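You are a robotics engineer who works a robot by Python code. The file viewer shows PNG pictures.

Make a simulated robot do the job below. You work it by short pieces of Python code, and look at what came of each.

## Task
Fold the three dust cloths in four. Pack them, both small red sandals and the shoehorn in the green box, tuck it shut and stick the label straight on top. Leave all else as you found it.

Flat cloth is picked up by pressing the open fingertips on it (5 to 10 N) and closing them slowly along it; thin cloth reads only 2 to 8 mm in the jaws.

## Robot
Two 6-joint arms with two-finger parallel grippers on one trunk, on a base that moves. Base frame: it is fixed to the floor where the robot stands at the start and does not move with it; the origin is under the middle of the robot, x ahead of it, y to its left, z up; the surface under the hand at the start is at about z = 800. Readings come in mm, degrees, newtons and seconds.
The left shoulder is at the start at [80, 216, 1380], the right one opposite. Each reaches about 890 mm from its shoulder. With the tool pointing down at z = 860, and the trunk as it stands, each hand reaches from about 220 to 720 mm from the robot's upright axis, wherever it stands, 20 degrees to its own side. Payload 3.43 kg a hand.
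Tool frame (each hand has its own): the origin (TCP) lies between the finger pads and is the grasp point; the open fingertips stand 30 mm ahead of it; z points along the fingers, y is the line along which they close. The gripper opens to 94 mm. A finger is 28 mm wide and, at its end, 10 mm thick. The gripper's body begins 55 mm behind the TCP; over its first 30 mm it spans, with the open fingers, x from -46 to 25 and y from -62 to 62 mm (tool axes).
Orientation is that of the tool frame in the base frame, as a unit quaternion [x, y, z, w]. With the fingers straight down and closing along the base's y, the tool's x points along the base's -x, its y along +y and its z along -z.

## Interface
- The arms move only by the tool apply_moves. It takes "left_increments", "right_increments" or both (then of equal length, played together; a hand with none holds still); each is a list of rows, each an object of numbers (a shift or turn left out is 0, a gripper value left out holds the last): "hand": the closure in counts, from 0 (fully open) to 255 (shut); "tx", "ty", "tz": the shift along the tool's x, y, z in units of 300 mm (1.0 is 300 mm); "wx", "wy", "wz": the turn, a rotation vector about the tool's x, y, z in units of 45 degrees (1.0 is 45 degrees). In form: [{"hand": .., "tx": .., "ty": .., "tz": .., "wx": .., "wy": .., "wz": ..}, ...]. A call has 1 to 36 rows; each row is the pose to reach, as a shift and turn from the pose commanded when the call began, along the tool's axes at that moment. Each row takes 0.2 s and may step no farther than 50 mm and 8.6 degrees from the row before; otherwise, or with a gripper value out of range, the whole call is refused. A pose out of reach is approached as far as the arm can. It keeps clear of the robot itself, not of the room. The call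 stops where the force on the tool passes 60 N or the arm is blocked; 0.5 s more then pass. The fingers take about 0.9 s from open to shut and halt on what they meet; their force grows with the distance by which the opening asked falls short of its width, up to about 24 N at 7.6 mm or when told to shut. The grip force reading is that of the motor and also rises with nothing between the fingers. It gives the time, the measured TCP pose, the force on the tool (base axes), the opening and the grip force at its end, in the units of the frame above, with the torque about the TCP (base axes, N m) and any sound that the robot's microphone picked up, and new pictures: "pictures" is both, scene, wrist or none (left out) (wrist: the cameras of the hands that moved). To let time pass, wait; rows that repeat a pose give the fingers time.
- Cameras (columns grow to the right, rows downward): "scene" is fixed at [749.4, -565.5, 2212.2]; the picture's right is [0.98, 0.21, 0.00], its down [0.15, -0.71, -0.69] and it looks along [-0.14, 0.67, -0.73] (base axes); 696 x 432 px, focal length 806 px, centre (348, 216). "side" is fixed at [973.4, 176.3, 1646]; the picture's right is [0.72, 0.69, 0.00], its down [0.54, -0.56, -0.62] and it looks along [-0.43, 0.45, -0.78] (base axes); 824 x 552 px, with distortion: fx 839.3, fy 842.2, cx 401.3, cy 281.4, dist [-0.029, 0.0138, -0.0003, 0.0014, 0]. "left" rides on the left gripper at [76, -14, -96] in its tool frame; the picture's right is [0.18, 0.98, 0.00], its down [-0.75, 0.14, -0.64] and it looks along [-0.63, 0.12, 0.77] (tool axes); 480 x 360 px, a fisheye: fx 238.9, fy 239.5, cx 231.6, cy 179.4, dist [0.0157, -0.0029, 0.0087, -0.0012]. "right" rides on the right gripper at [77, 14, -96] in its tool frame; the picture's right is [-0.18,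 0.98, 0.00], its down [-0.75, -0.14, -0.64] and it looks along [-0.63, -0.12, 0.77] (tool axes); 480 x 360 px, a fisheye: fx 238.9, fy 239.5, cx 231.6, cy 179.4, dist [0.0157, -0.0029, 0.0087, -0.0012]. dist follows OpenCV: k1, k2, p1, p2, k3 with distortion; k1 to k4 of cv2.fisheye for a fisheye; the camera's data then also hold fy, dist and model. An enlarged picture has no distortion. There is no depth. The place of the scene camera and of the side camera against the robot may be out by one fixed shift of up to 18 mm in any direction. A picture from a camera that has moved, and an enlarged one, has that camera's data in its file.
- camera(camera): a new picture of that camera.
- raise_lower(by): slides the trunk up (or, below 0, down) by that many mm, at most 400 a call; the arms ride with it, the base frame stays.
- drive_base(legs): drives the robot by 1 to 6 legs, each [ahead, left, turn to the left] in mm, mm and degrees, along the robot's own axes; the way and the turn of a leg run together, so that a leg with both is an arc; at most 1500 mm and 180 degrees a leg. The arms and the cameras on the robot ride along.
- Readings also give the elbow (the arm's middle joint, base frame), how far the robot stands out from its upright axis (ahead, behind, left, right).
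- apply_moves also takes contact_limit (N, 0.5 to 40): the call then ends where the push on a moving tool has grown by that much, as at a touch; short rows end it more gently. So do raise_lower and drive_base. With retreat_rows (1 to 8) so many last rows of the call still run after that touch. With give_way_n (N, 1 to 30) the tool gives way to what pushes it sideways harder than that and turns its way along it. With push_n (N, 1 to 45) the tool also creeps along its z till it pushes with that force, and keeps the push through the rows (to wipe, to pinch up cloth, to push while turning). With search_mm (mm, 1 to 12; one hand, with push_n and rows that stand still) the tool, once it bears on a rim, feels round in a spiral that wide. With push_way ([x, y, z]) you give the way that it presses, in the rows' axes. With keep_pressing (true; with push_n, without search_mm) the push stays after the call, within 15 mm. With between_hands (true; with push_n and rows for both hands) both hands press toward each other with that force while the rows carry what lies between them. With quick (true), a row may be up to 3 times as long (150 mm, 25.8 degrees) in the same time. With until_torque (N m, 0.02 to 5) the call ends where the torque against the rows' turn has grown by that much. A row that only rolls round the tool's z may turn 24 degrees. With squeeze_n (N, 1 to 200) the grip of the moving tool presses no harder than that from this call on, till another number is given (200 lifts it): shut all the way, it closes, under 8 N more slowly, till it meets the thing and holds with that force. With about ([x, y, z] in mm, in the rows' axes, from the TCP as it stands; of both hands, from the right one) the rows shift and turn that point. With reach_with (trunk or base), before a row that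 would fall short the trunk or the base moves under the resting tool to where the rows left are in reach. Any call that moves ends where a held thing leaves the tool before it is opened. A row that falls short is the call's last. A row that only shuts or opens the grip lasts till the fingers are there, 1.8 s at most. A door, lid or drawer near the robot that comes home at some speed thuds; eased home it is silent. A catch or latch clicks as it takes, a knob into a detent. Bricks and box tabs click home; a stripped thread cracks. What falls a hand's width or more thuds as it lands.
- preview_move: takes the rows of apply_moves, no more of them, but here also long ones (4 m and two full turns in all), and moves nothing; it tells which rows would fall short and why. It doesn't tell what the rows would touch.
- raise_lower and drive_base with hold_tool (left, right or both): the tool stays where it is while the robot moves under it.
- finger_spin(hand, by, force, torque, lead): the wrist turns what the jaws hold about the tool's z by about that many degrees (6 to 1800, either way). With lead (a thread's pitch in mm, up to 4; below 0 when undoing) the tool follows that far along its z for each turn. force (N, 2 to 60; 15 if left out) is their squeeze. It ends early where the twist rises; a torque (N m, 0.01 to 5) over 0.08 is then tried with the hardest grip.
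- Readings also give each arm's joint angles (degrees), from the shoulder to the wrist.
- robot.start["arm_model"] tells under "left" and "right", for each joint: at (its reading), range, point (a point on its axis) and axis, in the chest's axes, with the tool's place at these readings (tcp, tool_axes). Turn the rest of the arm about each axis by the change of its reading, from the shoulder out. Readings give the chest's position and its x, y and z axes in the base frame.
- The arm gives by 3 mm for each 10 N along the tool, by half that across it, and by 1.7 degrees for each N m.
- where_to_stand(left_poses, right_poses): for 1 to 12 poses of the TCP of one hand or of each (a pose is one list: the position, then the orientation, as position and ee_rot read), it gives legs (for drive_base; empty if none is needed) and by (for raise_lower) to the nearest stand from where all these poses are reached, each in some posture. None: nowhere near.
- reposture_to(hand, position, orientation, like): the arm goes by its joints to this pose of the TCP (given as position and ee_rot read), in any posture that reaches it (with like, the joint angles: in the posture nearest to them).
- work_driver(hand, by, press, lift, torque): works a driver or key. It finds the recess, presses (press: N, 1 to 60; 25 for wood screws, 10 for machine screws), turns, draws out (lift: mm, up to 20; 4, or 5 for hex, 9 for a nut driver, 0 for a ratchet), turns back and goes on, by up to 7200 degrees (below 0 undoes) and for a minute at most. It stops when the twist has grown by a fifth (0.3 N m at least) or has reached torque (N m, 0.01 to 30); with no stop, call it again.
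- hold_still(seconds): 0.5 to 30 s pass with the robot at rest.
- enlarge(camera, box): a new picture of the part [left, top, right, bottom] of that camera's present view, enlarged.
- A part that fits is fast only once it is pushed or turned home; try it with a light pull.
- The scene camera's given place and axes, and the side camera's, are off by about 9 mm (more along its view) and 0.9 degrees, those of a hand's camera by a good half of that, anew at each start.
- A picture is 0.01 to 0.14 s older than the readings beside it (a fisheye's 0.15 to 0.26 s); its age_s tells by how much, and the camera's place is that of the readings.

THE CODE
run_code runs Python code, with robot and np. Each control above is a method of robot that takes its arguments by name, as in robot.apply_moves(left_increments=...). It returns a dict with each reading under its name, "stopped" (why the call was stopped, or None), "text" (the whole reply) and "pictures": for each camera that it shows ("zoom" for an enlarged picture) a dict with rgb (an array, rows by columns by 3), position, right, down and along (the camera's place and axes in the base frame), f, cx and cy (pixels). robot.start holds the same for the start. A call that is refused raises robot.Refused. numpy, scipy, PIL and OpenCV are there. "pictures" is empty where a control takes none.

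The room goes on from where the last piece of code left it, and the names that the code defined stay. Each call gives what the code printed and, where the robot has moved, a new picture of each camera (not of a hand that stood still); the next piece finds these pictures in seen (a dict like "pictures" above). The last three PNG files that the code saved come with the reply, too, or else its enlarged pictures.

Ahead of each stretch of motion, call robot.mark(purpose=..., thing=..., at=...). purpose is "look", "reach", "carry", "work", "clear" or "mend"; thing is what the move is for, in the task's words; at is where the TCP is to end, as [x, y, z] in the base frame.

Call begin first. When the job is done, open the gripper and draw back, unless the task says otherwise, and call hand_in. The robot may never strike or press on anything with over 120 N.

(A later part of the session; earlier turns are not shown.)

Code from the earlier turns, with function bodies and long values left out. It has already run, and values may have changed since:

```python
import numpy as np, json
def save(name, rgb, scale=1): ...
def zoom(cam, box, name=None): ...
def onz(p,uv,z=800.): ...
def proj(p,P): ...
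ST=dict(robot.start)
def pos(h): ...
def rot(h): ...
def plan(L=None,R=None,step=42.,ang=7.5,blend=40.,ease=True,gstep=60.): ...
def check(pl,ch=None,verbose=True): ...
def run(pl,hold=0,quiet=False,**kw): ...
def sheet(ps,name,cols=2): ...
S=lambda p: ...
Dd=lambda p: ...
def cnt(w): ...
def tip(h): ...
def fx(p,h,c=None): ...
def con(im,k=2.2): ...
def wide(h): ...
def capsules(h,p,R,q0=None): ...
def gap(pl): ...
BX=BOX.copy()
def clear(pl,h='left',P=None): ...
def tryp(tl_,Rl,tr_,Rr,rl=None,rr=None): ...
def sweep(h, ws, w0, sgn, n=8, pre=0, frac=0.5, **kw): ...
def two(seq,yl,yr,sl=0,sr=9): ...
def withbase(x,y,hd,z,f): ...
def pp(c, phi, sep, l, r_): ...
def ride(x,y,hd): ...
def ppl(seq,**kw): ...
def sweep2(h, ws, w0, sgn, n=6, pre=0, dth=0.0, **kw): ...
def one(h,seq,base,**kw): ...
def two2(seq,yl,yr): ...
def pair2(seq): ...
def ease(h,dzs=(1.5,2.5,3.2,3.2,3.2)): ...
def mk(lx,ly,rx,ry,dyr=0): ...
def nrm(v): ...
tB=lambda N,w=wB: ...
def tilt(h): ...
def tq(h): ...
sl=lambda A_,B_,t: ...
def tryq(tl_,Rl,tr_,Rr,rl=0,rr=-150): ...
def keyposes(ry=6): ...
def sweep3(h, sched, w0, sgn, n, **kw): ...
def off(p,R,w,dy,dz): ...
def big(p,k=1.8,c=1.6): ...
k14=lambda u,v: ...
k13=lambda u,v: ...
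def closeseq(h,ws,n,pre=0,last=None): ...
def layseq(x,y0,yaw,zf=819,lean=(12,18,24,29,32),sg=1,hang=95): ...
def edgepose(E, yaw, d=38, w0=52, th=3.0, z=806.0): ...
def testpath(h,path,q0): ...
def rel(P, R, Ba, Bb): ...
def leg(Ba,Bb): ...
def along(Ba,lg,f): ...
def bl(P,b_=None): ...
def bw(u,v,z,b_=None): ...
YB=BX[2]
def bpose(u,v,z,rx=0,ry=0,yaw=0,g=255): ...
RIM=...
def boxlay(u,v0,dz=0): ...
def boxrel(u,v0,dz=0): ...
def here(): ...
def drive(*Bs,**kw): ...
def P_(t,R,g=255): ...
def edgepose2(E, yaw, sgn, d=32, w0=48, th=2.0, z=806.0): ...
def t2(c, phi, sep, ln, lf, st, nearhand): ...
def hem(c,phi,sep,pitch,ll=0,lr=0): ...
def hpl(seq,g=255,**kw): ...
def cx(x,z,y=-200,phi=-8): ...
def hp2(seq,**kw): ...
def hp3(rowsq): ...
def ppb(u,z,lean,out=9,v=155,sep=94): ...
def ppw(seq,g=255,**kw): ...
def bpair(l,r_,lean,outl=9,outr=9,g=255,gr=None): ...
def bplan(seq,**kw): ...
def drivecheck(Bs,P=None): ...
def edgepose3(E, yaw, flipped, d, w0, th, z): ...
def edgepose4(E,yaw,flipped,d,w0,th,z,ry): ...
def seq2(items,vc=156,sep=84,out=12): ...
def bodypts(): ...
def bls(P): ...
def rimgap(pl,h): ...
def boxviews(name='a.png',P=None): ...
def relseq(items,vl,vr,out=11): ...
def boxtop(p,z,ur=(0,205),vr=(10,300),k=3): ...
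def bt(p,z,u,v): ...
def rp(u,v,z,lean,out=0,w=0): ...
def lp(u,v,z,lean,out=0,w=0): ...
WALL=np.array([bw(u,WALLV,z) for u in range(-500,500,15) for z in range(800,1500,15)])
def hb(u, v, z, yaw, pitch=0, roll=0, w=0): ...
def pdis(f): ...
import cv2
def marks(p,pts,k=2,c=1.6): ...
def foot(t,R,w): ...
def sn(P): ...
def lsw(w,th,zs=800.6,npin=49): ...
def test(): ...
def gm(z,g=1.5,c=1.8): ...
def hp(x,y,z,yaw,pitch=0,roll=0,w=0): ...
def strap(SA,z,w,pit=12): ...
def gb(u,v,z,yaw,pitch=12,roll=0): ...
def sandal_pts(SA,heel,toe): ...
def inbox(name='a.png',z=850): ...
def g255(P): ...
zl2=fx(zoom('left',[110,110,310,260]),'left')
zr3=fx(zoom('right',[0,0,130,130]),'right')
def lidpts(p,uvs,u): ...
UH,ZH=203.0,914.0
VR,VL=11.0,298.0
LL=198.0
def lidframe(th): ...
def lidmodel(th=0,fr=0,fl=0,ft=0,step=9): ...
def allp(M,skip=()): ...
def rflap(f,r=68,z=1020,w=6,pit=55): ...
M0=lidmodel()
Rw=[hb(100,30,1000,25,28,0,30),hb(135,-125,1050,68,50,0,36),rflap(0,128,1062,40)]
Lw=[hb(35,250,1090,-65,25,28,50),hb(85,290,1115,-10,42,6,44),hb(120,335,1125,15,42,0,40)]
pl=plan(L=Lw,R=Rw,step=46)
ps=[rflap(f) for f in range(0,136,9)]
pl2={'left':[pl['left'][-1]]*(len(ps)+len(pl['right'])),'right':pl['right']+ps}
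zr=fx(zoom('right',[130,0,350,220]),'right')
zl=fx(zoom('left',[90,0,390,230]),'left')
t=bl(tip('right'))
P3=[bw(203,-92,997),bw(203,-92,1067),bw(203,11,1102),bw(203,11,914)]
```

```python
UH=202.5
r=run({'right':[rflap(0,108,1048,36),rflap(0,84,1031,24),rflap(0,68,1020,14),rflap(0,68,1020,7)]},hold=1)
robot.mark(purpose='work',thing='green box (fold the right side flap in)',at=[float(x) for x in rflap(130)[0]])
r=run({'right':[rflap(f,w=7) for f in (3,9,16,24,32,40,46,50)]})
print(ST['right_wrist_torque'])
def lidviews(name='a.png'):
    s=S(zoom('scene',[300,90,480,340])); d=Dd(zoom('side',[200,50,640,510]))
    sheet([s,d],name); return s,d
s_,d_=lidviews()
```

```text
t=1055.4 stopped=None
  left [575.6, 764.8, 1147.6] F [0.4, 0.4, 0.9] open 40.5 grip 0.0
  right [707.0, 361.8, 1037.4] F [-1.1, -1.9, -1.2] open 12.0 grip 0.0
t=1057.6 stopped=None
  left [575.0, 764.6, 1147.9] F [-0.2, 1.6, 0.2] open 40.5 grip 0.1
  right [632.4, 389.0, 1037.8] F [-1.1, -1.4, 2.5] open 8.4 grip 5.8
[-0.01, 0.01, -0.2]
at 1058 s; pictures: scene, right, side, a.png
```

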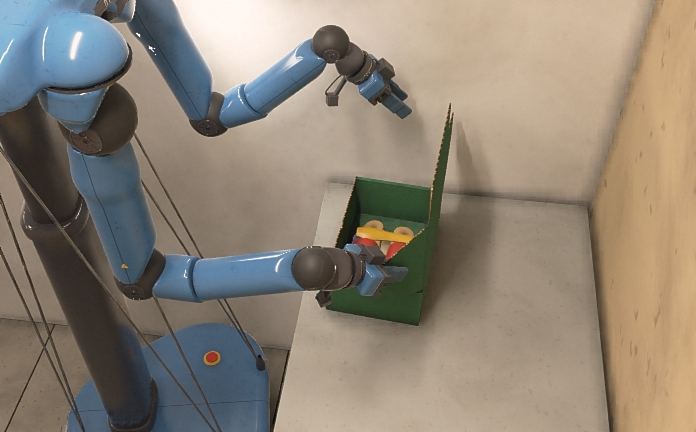

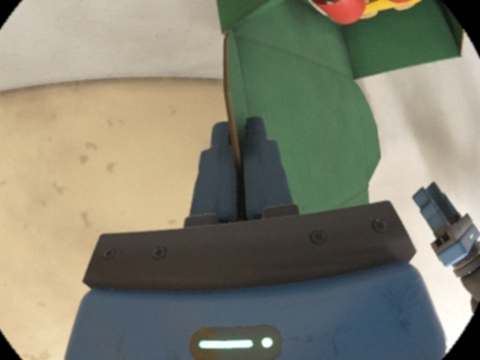

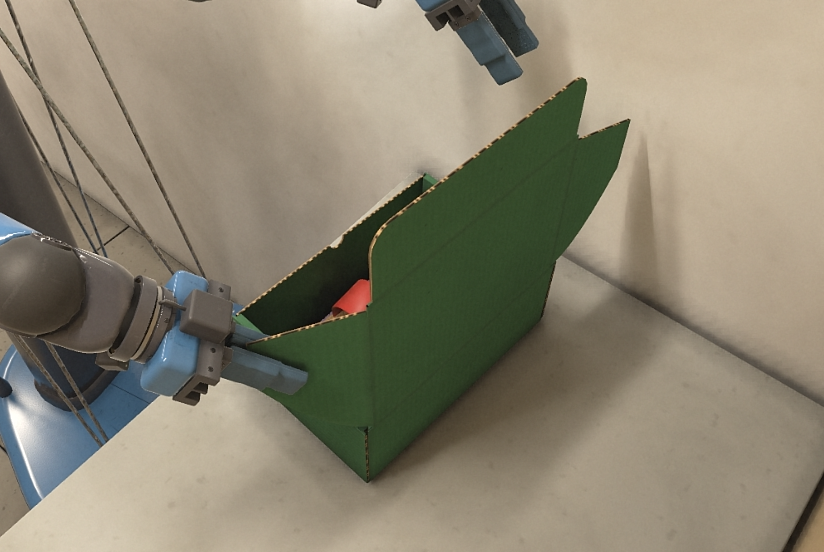

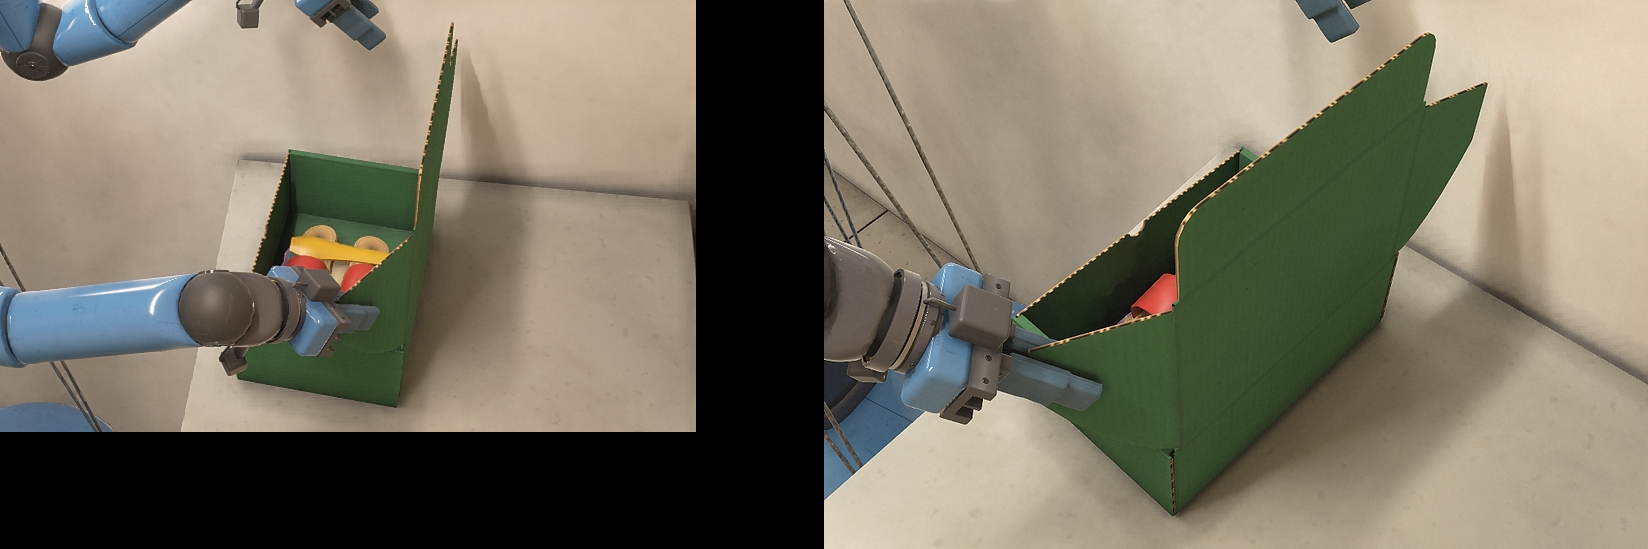

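```python
d2=Dd(zoom('side',[200,50,640,510])); s2=S(zoom('scene',[310,160,470,340])); zl=fx(zoom('left',[60,0,360,230]),'left')
save('a.png',con(d2['rgb'],1.5),2); save('b.png',con(s2['rgb'],1.5),2); save('c.png',con(zl['rgb'],1.3),2)
```

```text
at 1058 s; pictures: a.png, b.png, c.png
```

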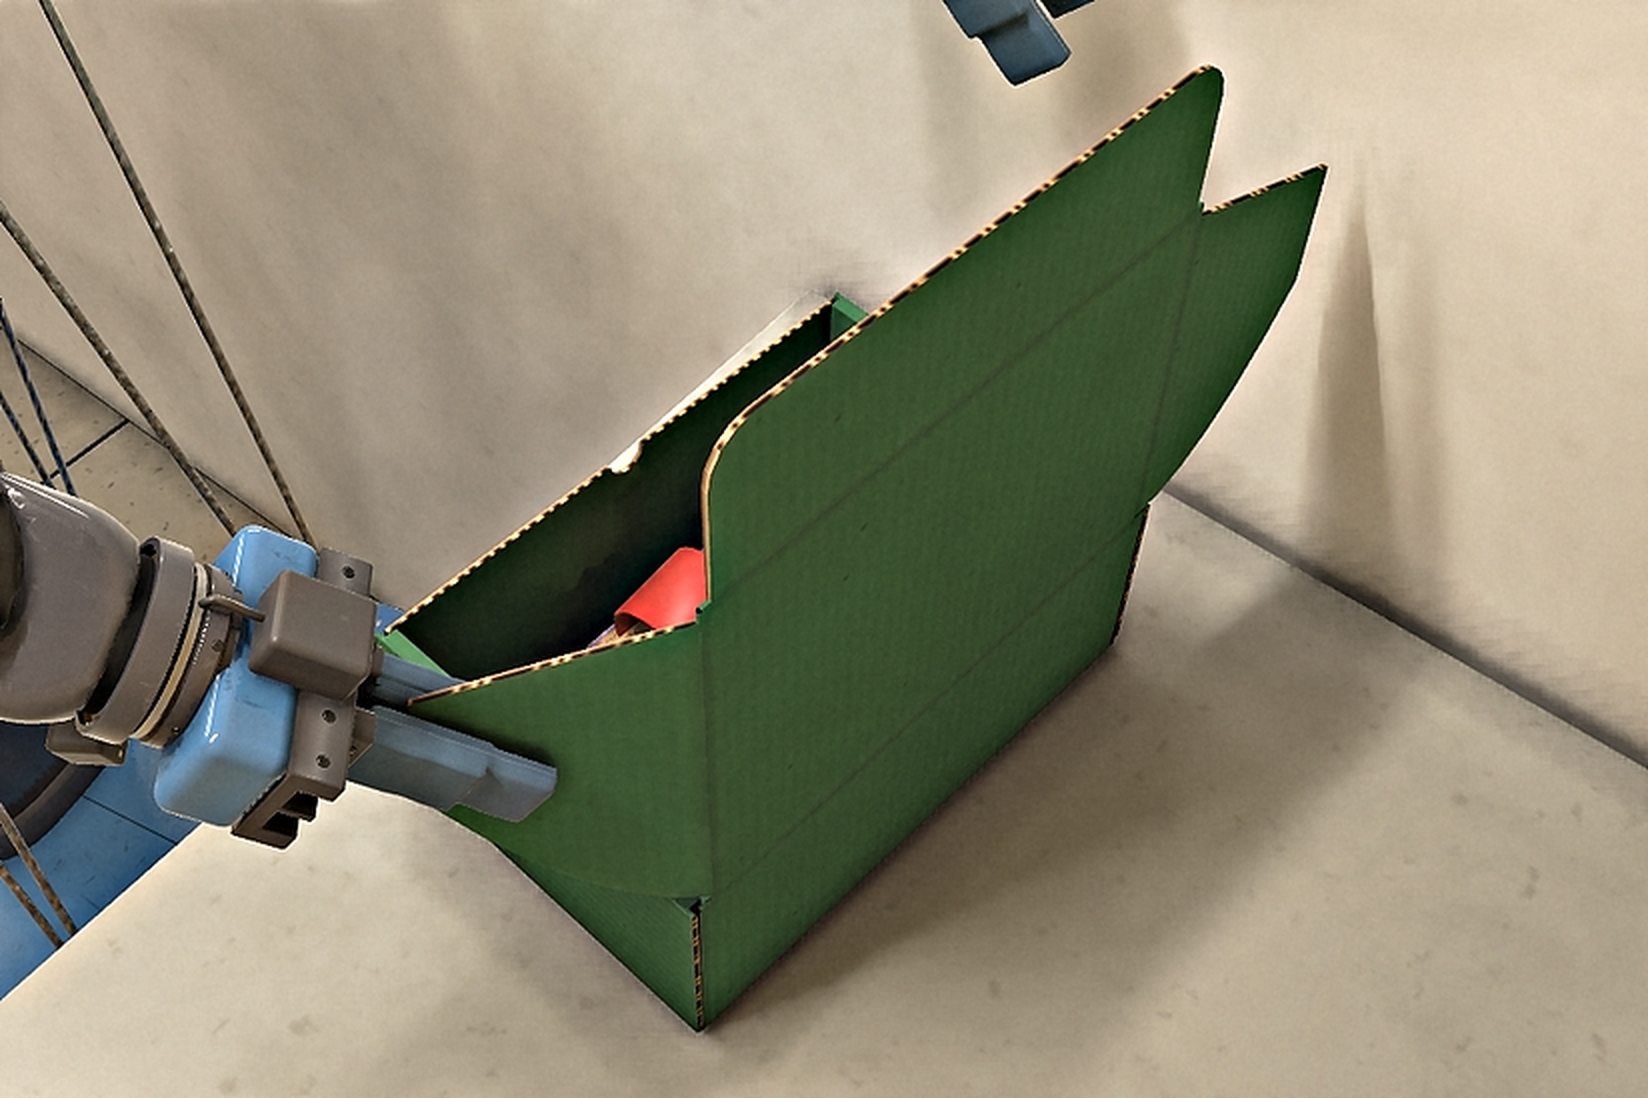

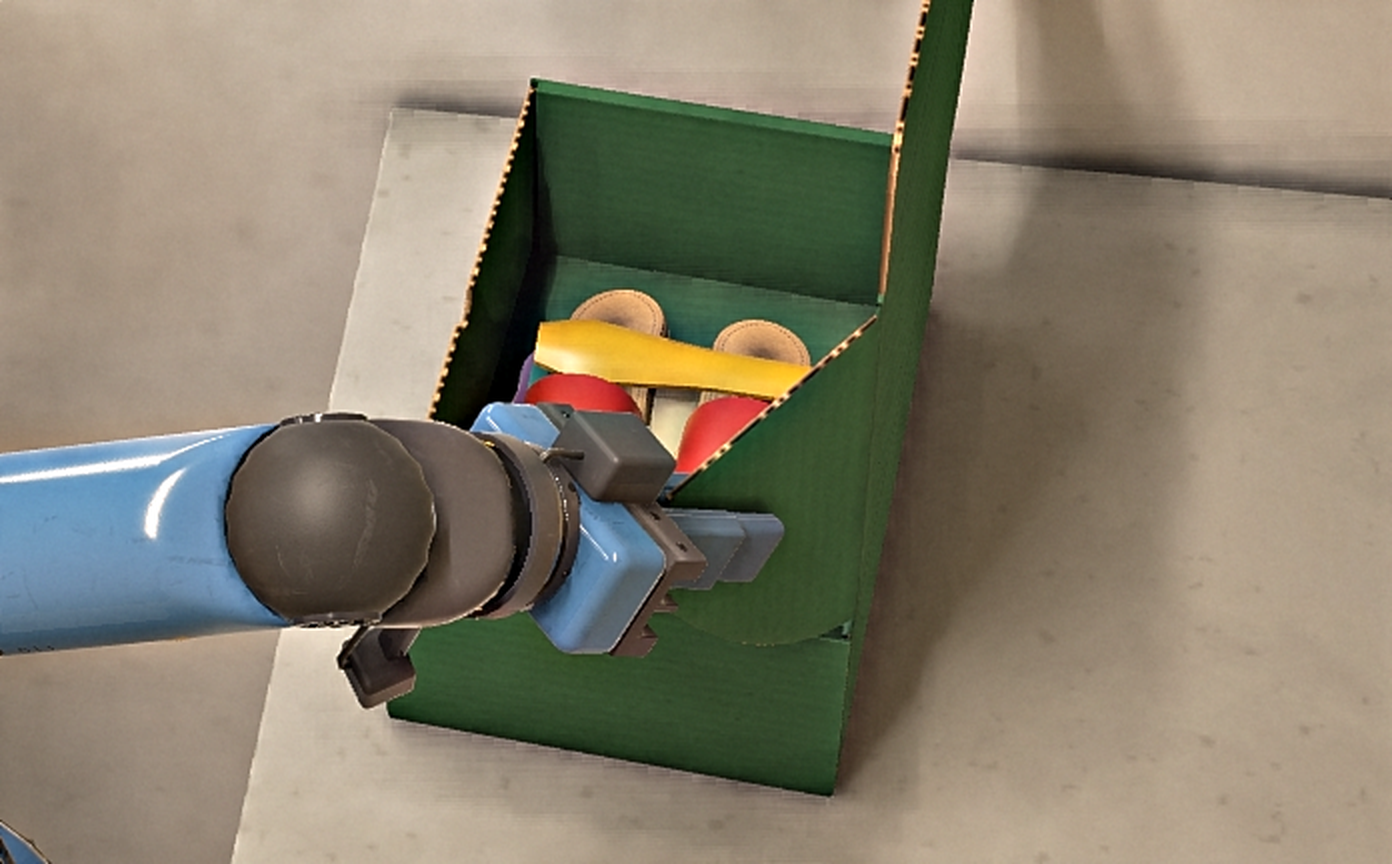

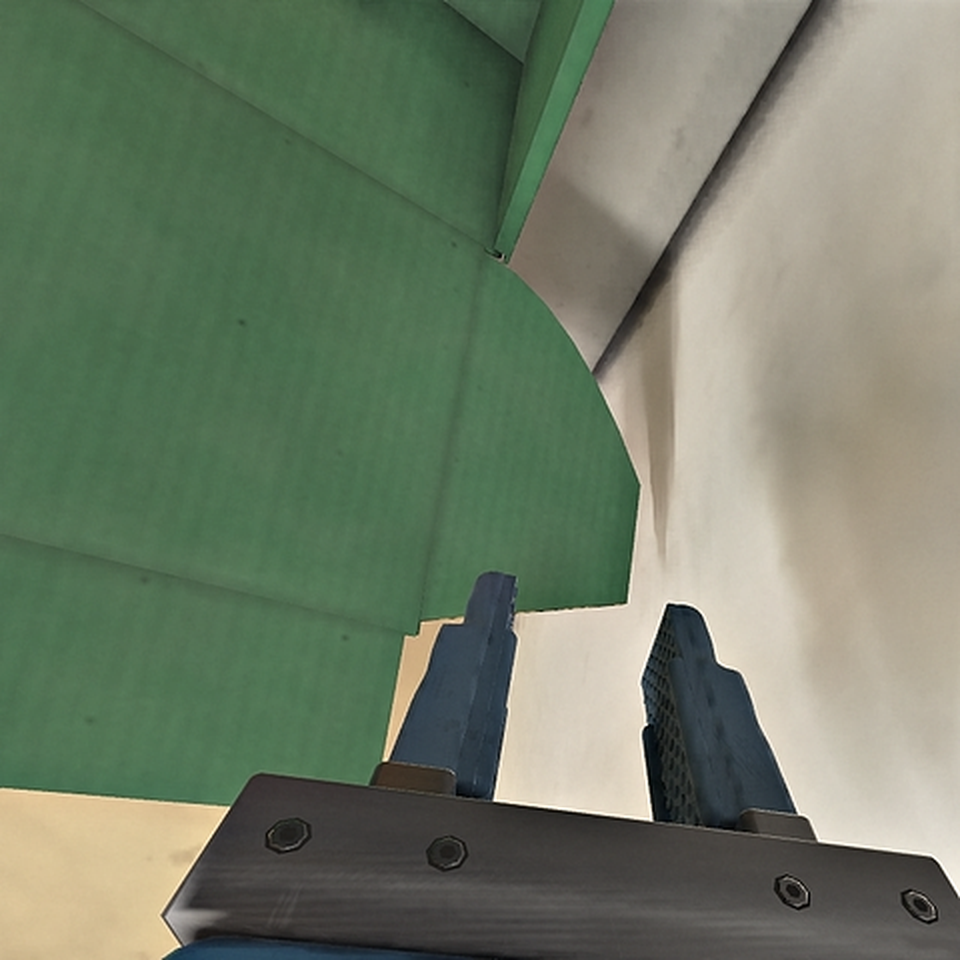

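```python
from scipy.optimize import least_squares
BX0=tuple(BX); YB0=YB
def shiftcam(p,du,dv,dz=0):
    q=dict(p); c,s=np.cos(np.radians(YB0)),np.sin(np.radians(YB0)); q['position']=list(np.array(p['position'])+np.array([du*c-dv*s,du*s+dv*c,dz])); return q
def SD(box): return shiftcam(Dd(zoom('side',box)),2.8,-5.2)
BOX=dict(x=BX0[0],y=BX0[1],yaw=YB0,th=0.,fr=0.,fl=0.,ft=0.)
def bwq(P,B):
    c,s=np.cos(np.radians(B['yaw'])),np.sin(np.radians(B['yaw'])); P=np.array(P,float)
    return np.array([B['x']+P[0]*c-P[1]*s,B['y']+P[0]*s+P[1]*c,P[2]])
def LM(B):
    a,n=lidframe(B['th']); H=np.array([202.5,0,914.]); V=np.array([0,1.,0]); o={}
    o.update(brb=(202.5,-1.4,800),blb=(202.5,309,800),frb=(-1,-1.4,800),flb=(-1,309,800),brt=(202.5,-0.5,913),blt=(202.5,308.5,913),frt=(-0.5,-0.5,913),flt=(-0.5,308.5,913))
    for nm,f,v0,sg in (('R',B['fr'],11.2,-1),('L',B['fl'],298.,1)):
        d=sg*V*np.cos(np.radians(f))+n*np.sin(np.radians(f))
        for k,(r,s) in dict(h=(0,0),a=(32,8),b=(62,28),low=(103,83),top=(103,152),root=(2,187)).items(): o[nm+k]=H+V*v0+a*s+d*r
        o[nm+'c']=H+V*v0+a*197
    d=a*np.cos(np.radians(B['ft']))+n*np.sin(np.radians(B['ft']))
    for k,(r,v) in dict(TR0=(0,13.5),TR1=(58,15.5),TR2=(76,33),TL2=(76,274),TL1=(58,291.5),TL0=(0,293)).items(): o[k]=H+a*197+d*r+V*v
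    return {k:bwq(v,B) for k,v in o.items()}
EDG=[['brb','blb','flb','frb','brb','brt','blt','flt','frt','brt'],['frb','frt'],['flb','flt'],['blb','blt'],['Rh','Ra','Rb','Rlow','Rtop','Rroot','Rc','Rh','Lh','La','Lb','Llow','Ltop','Lroot','Lc','Lh'],['Rc','Lc'],['TR0','TR1','TR2','TL2','TL1','TL0']]
def wire(p,B,k=2,c=1.3):
    im=np.ascontiguousarray(cv2.resize(con(p['rgb'],c),None,fx=k,fy=k,interpolation=cv2.INTER_CUBIC)); m=LM(B)
    for e in EDG:
        for a_,b_ in zip(e[:-1],e[1:]):
            if min((m[x]-np.array(p['position']))@np.array(p['along']) for x in (a_,b_))<20: continue
            cv2.line(im,tuple(int(x) for x in proj(p,m[a_])*k),tuple(int(x) for x in proj(p,m[b_])*k),(255,0,255),1,cv2.LINE_AA)
    return im
def fitbox(obs,free,B=None,k=2):
    B=dict(BOX if B is None else B)
    def res(x):
        b=dict(B); b.update(zip(free,x)); m=LM(b)
        return np.concatenate([proj(p,m[nm])-np.array(uv)/k for p,nm,uv in obs])
    s=least_squares(res,[B[f] for f in free]); B.update(zip(free,s.x))
    print({k_:round(float(v),1) for k_,v in B.items()},'res px',np.round(np.hypot(*s.fun.reshape(-1,2).T),1)); return B
D2=shiftcam(d2,2.8,-5.2)
obs=[(D2,'brb',(701,1031)),(D2,'blb',(1113,645)),(D2,'brt',(697,905)),(D2,'flt',(835,293)),(D2,'frt',(380,636)),(D2,'Rtop',(409,704)),(D2,'Rroot',(695,622)),(D2,'Ltop',(1326,166)),(D2,'Lroot',(1205,213)),(D2,'Llow',(1298,278))]
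BOX=fitbox(obs,['x','y','yaw','th','fr','fl'])
save('a.png',wire(D2,BOX)); save('b.png',wire(s2,BOX)); save('c.png',wire(zl,BOX))
```

```text
{'x': 488.1, 'y': 442.9, 'yaw': -0.8, 'th': 0.7, 'fr': 40.8, 'fl': -0.8, 'ft': 0.0} res px [2.4 4.3 4.6 1.9 1.4 0.7 0.1 2.7 1.1 0.8]
at 1058 s; pictures: a.png, b.png, c.png
```

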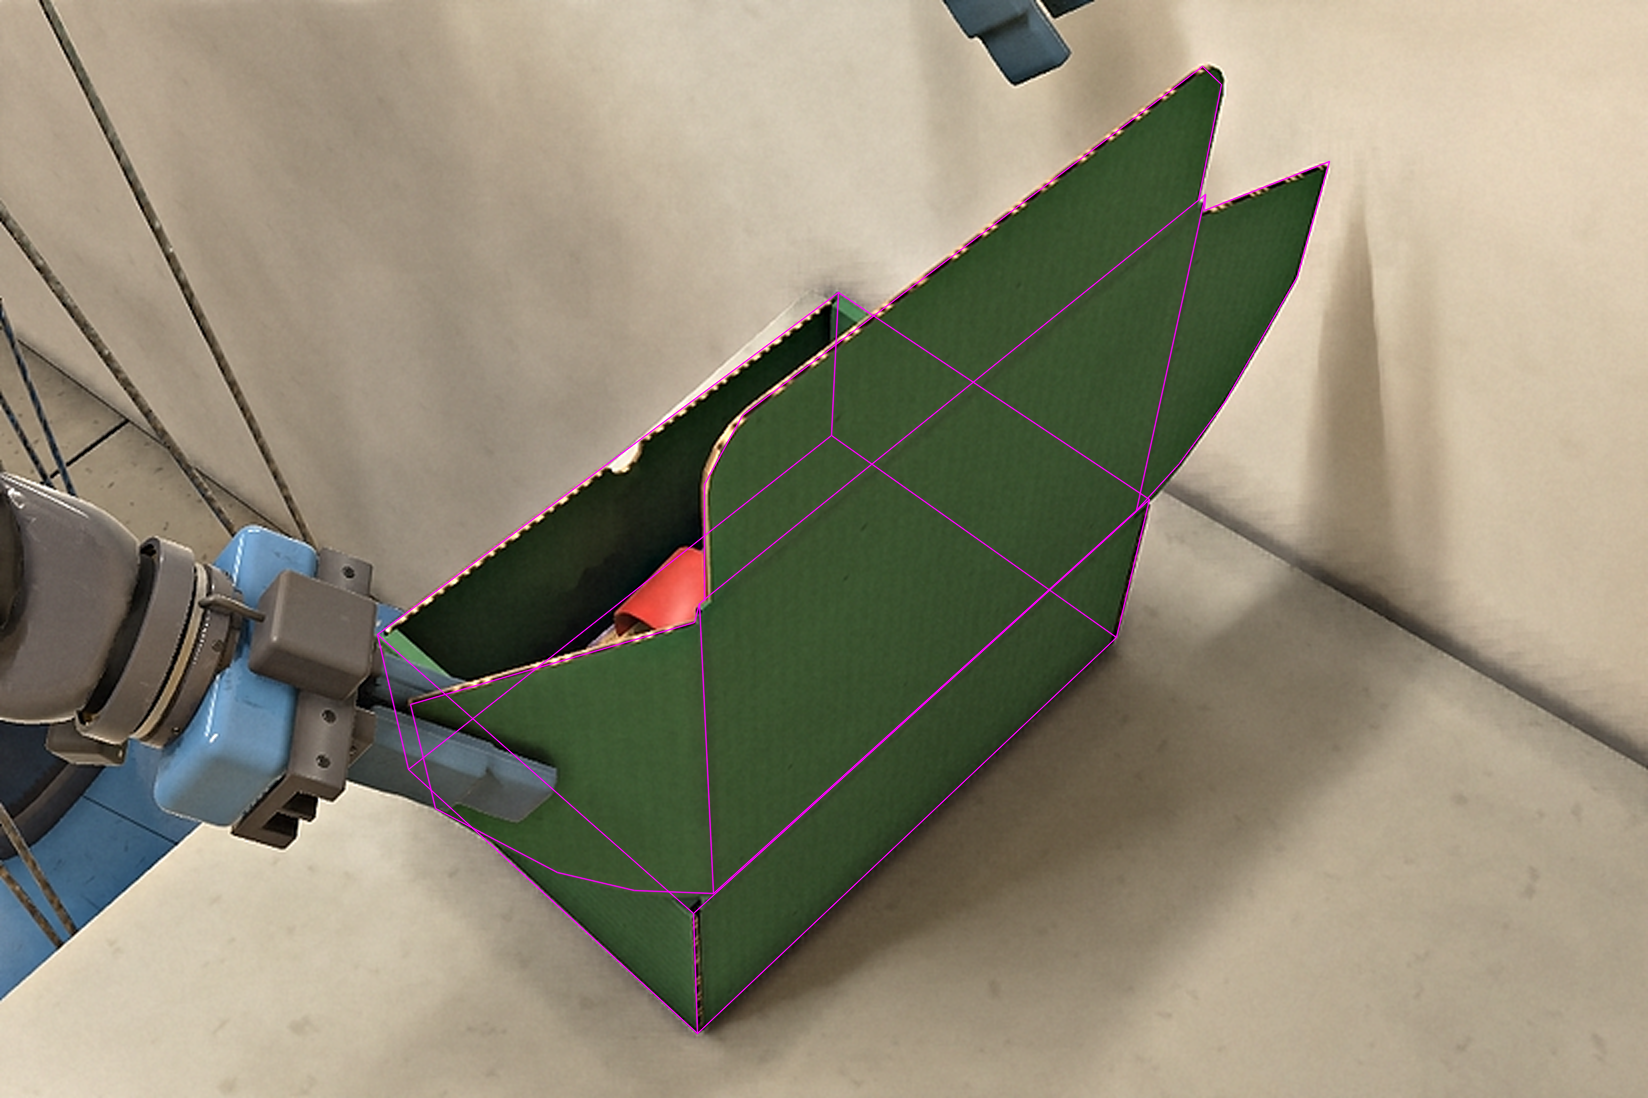

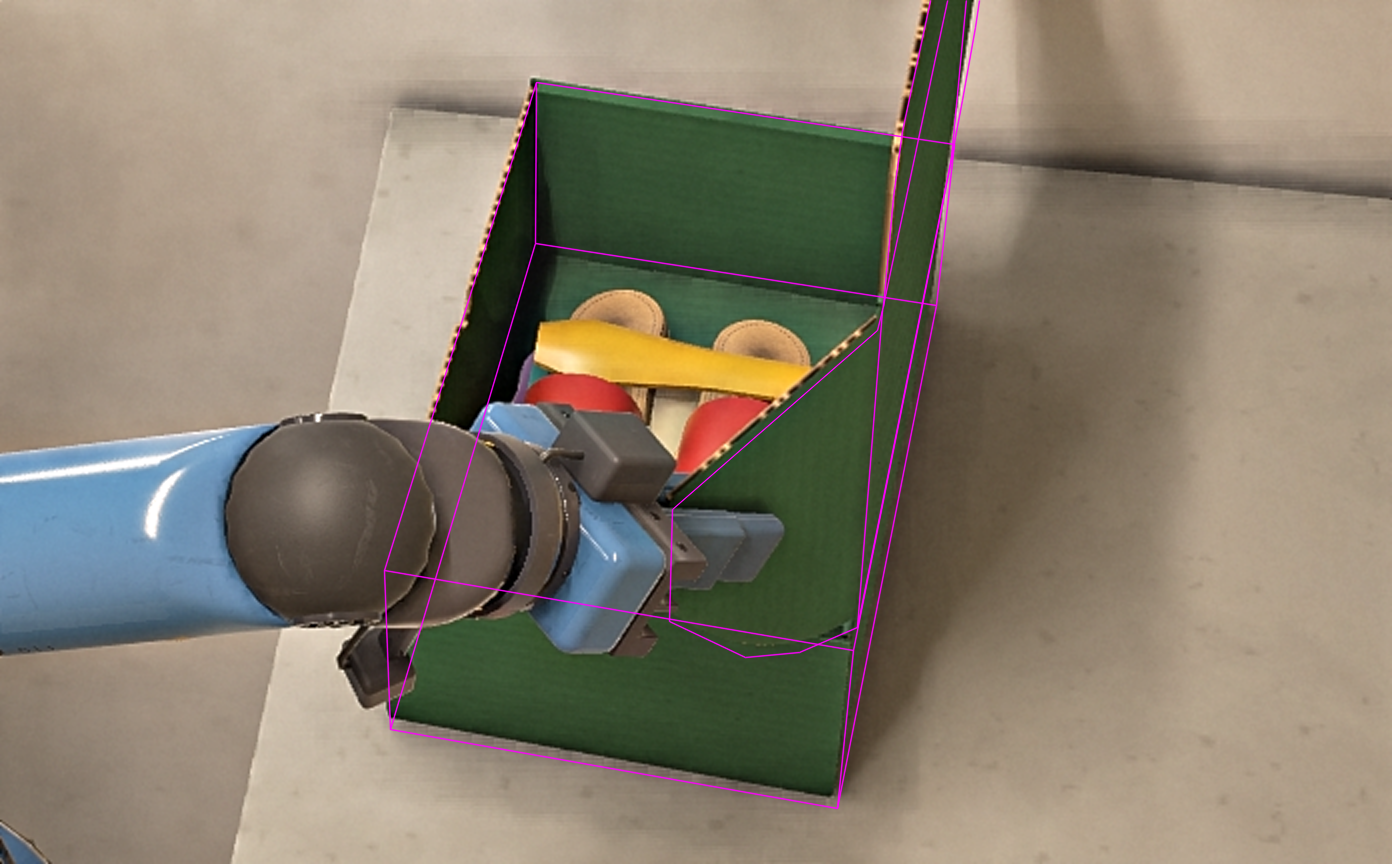

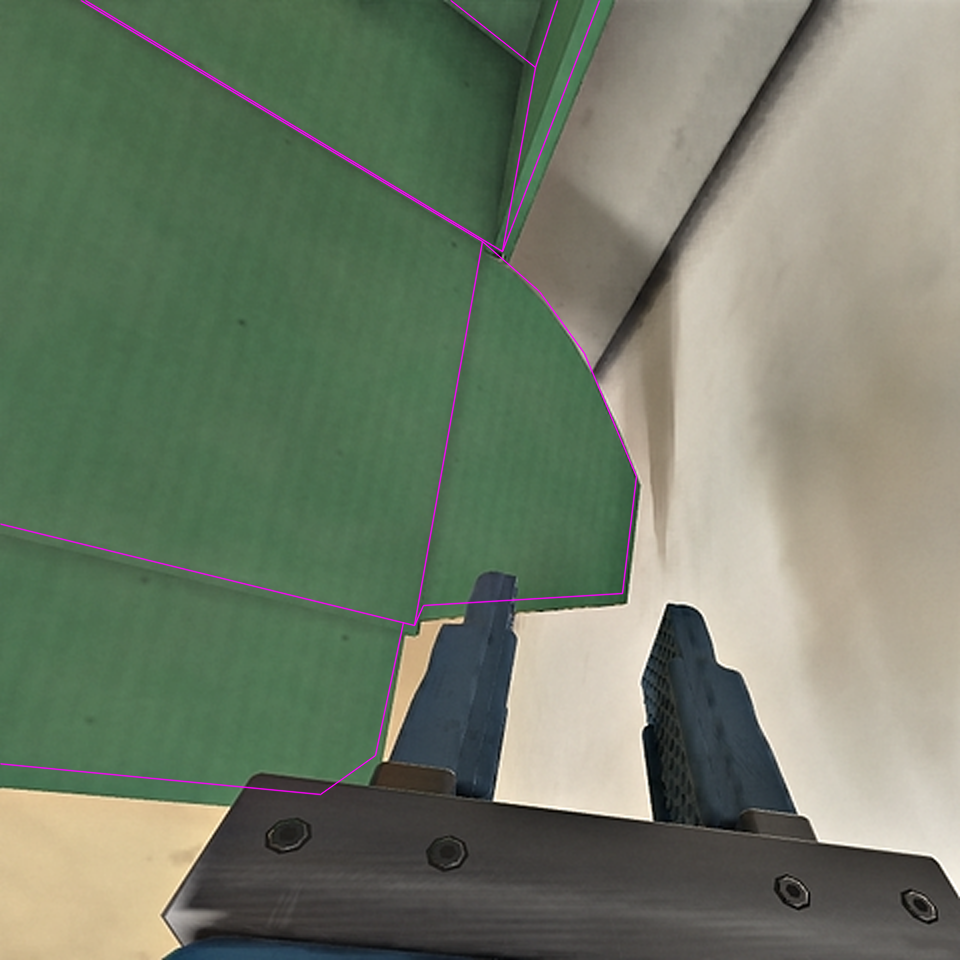

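```python
robot.mark(purpose='look',thing='green box (spring-back of the side flap)',at=[float(x) for x in pos('right')])
p0,R0=pos('right'),rot('right')
r=run({'right':[(p0,R0,cnt(84))]})
print(ST['right_wrist_torque'])
D2=SD([200,50,640,510]); save('a.png',wire(D2,BOX))
```

```text
t=1058.8 stopped=None
  left [575.4, 764.8, 1147.8] F [-0.2, 2.0, -0.5] open 40.5 grip 0.0
  right [633.6, 389.2, 1037.2] F [0.5, 0.0, 0.0] open 84.6 grip 0.2
[0.02, 0.19, -0.22]
at 1059 s; pictures: scene, right, side, a.png
```

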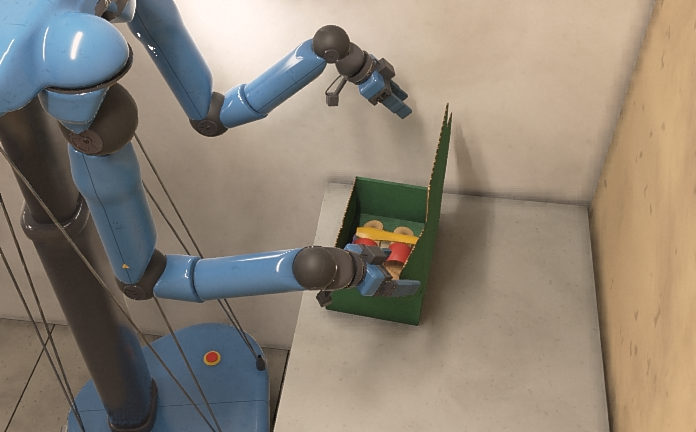

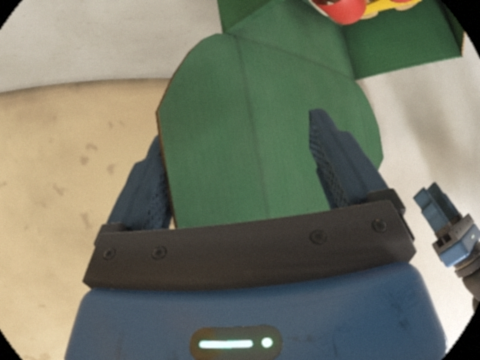

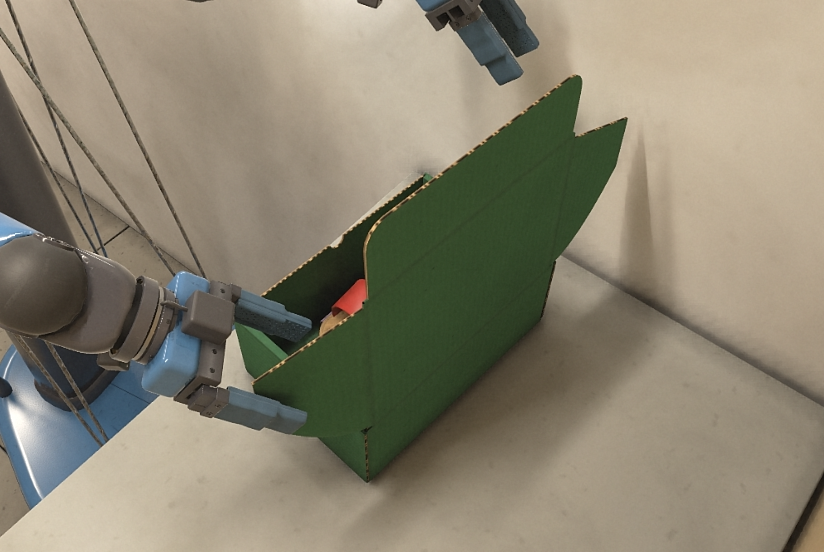

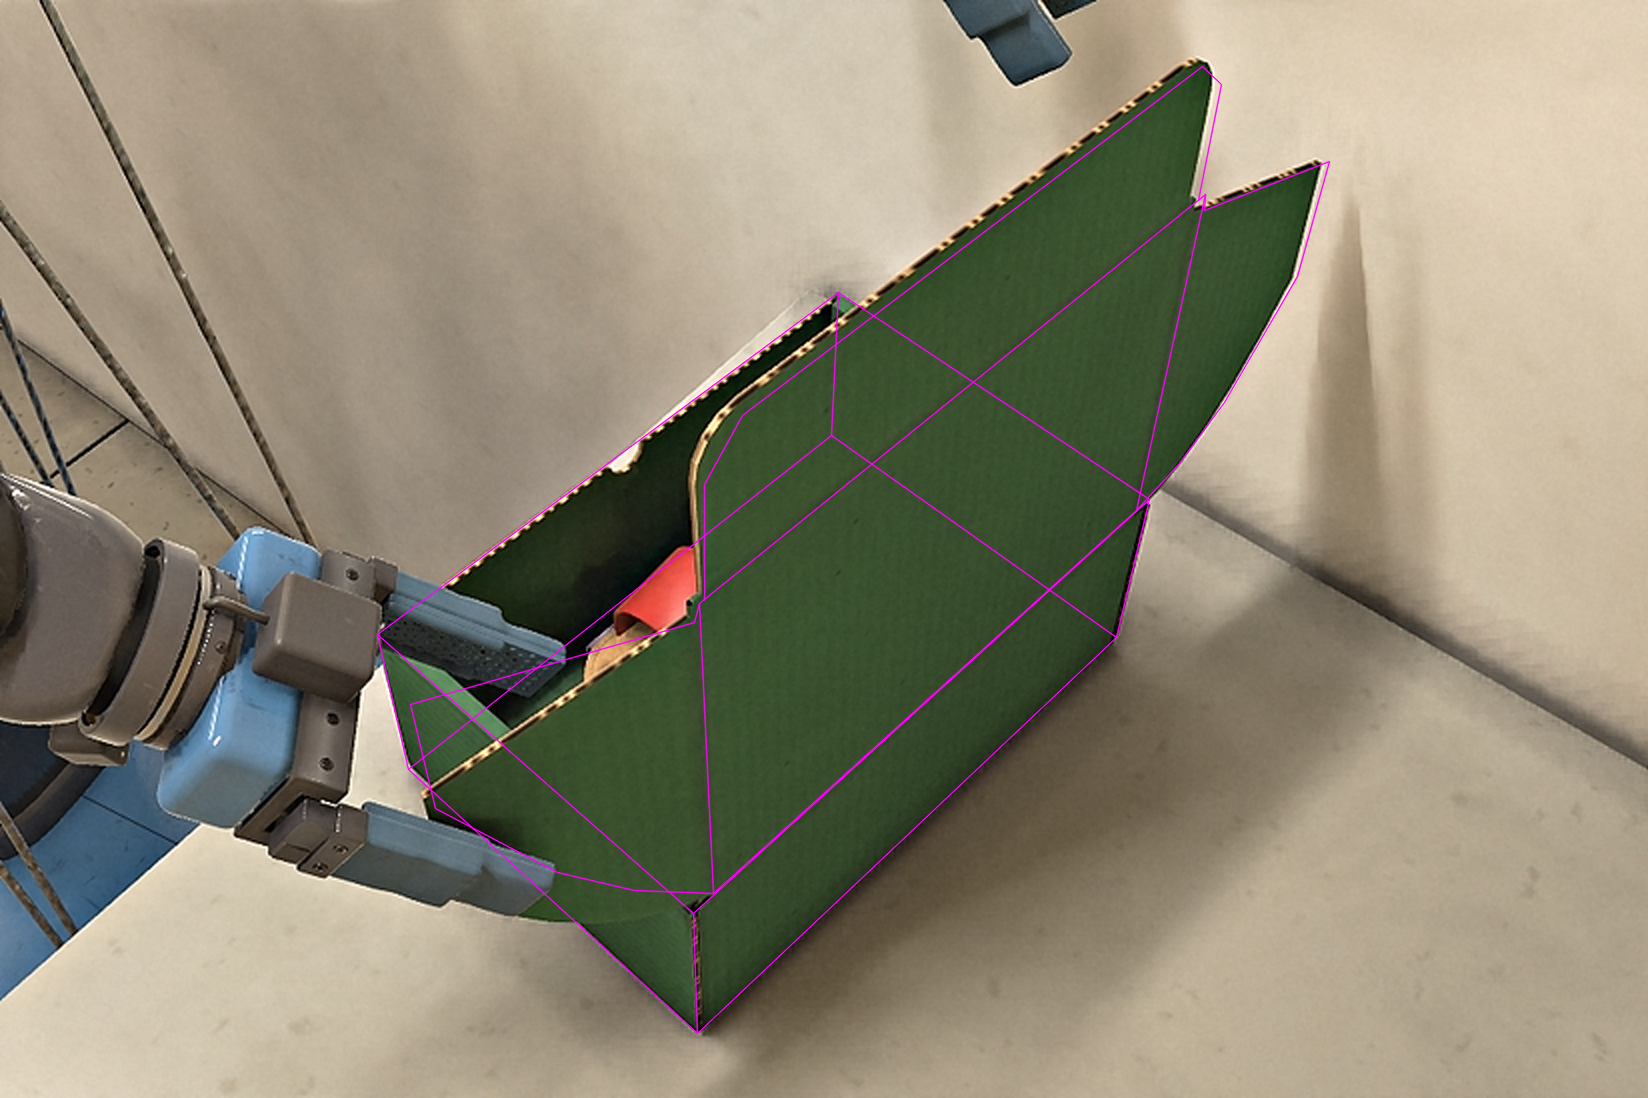

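```python
obs=[(D2,'brb',(701,1031)),(D2,'blb',(1113,645)),(D2,'flt',(835,293)),(D2,'frt',(380,636)),(D2,'Rtop',(424,796)),(D2,'Rroot',(686,617)),(D2,'Ltop',(1321,162)),(D2,'Lroot',(1197,208)),(D2,'Llow',(1295,276))]
B2=fitbox(obs,['x','y','yaw','th','fr','fl'])
m=LM(B2); R=rot('right'); t=tip('right')
for k in ('Rtop','Rlow','Rroot'): print(k,np.round(R.T@(m[k]-t),1))
zr=zoom('right',[130,80,230,230]); save('a.png',con(zr['rgb'],1.5),2)
print(r['text'][-600:])
```

```text
{'x': 488.6, 'y': 442.2, 'yaw': -0.8, 'th': 2.1, 'fr': 18.1, 'fl': -0.8, 'ft': 0.0} res px [3.  3.7 1.9 1.5 0.4 0.9 1.6 0.7 0.3]
Rtop [-16.1 -38.7 -55.4]
Rlow [ 39.4 -40.8 -14.3]
Rroot [-96.7   7.8  -3. ]
orce: [0.5, 0.0, 0.0]
right_mean force: [0.41, -0.25, 0.63]
right_wrist_torque: [0.02, 0.19, -0.22]
right_opening: 84.6
right_grip_force: 0.2
right_joint angles: [10.2, -6.3, 0.0, 112.8, 35.1, -63.6, -42.1]
right_elbow: [201.0, 241.0, 1100.0]
right joints allow a turn about the tool's z of: [210.0, -130.0]
trunk travel left (down, up): [-796.0, 44.0]
robot x, y, heading: [70.4, 427.3, 15.7]
stands out: [610.0, 370.0, 370.0, 370.0]
chest position: [68.3, 427.7, 1464.6]
chest axes: [[0.9628, 0.2701, -0.0001], [-0.2701, 0.9628, 0.0001], [0.0001, -0.0001, 1.0]]
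stops so far: 1, the hardest at 62 N
at 1059 s; pictures: a.png
```

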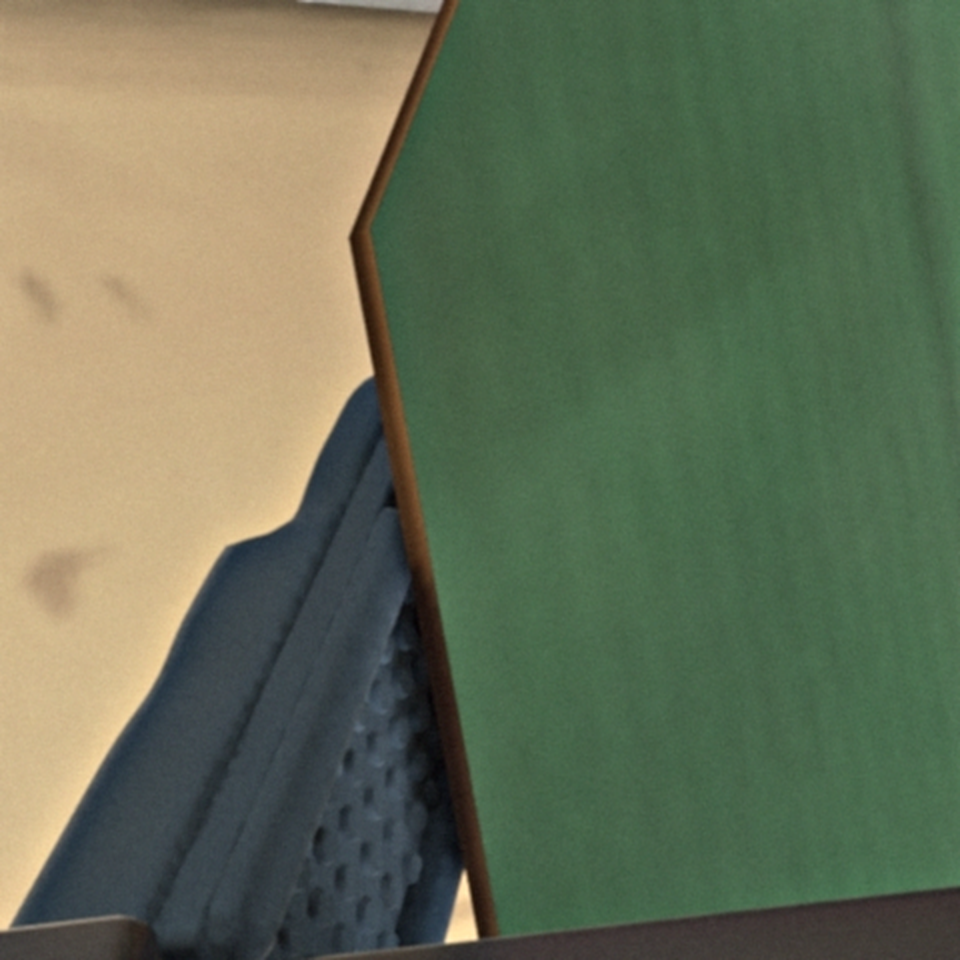

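```python
pdis(bw)
def setbox(B):
    global BX,YB,RIM,BOX
    BOX=dict(B); BX=np.array([B['x'],B['y'],B['yaw']]+list(BX0[3:])); YB=B['yaw']
    RIM=np.array([bw(u,v,z) for z in (913,880,850) for u,v in [(u,v) for u in np.arange(0,204,8.) for v in (3,305)]+[(u,v) for v in np.arange(0,309,8.) for u in (0.5,202.5)]])
print(BX0)
for uv in [(595,372),(700,195),(812,0)]:
    P=onz(zl,(uv[0]/2,uv[1]/2),800); print(np.round(P,1),np.round(bl(P),1))
```

```text
bw (u, v, z, b_=None)
b_ pop_jump_if_not_none:to L1 BX jump_forward:to L2 b_ =>b_;
 Rz b_ 2 binary_subscr call1 np .array u, v z build_list:3 float call2 <@> b_ 0 binary_subscr b_ 1 binary_subscr 0 build_list:3 <+> return_value

(np.float64(499.2239265819536), np.float64(428.3697735017713), np.float64(4.1683032358265155), np.float64(203.49848694036046), np.float64(306.0075510106821), np.float64(112.83756405989777))
[854.3 873.4 800. ] [386.5 418.  800. ]
[694.6 860.7 800. ] [226.3 417.  800. ]
[606.2 852.2 800. ] [137.5 414.9 800. ]
at 1059 s; pictures: none, as the robot has not moved
```

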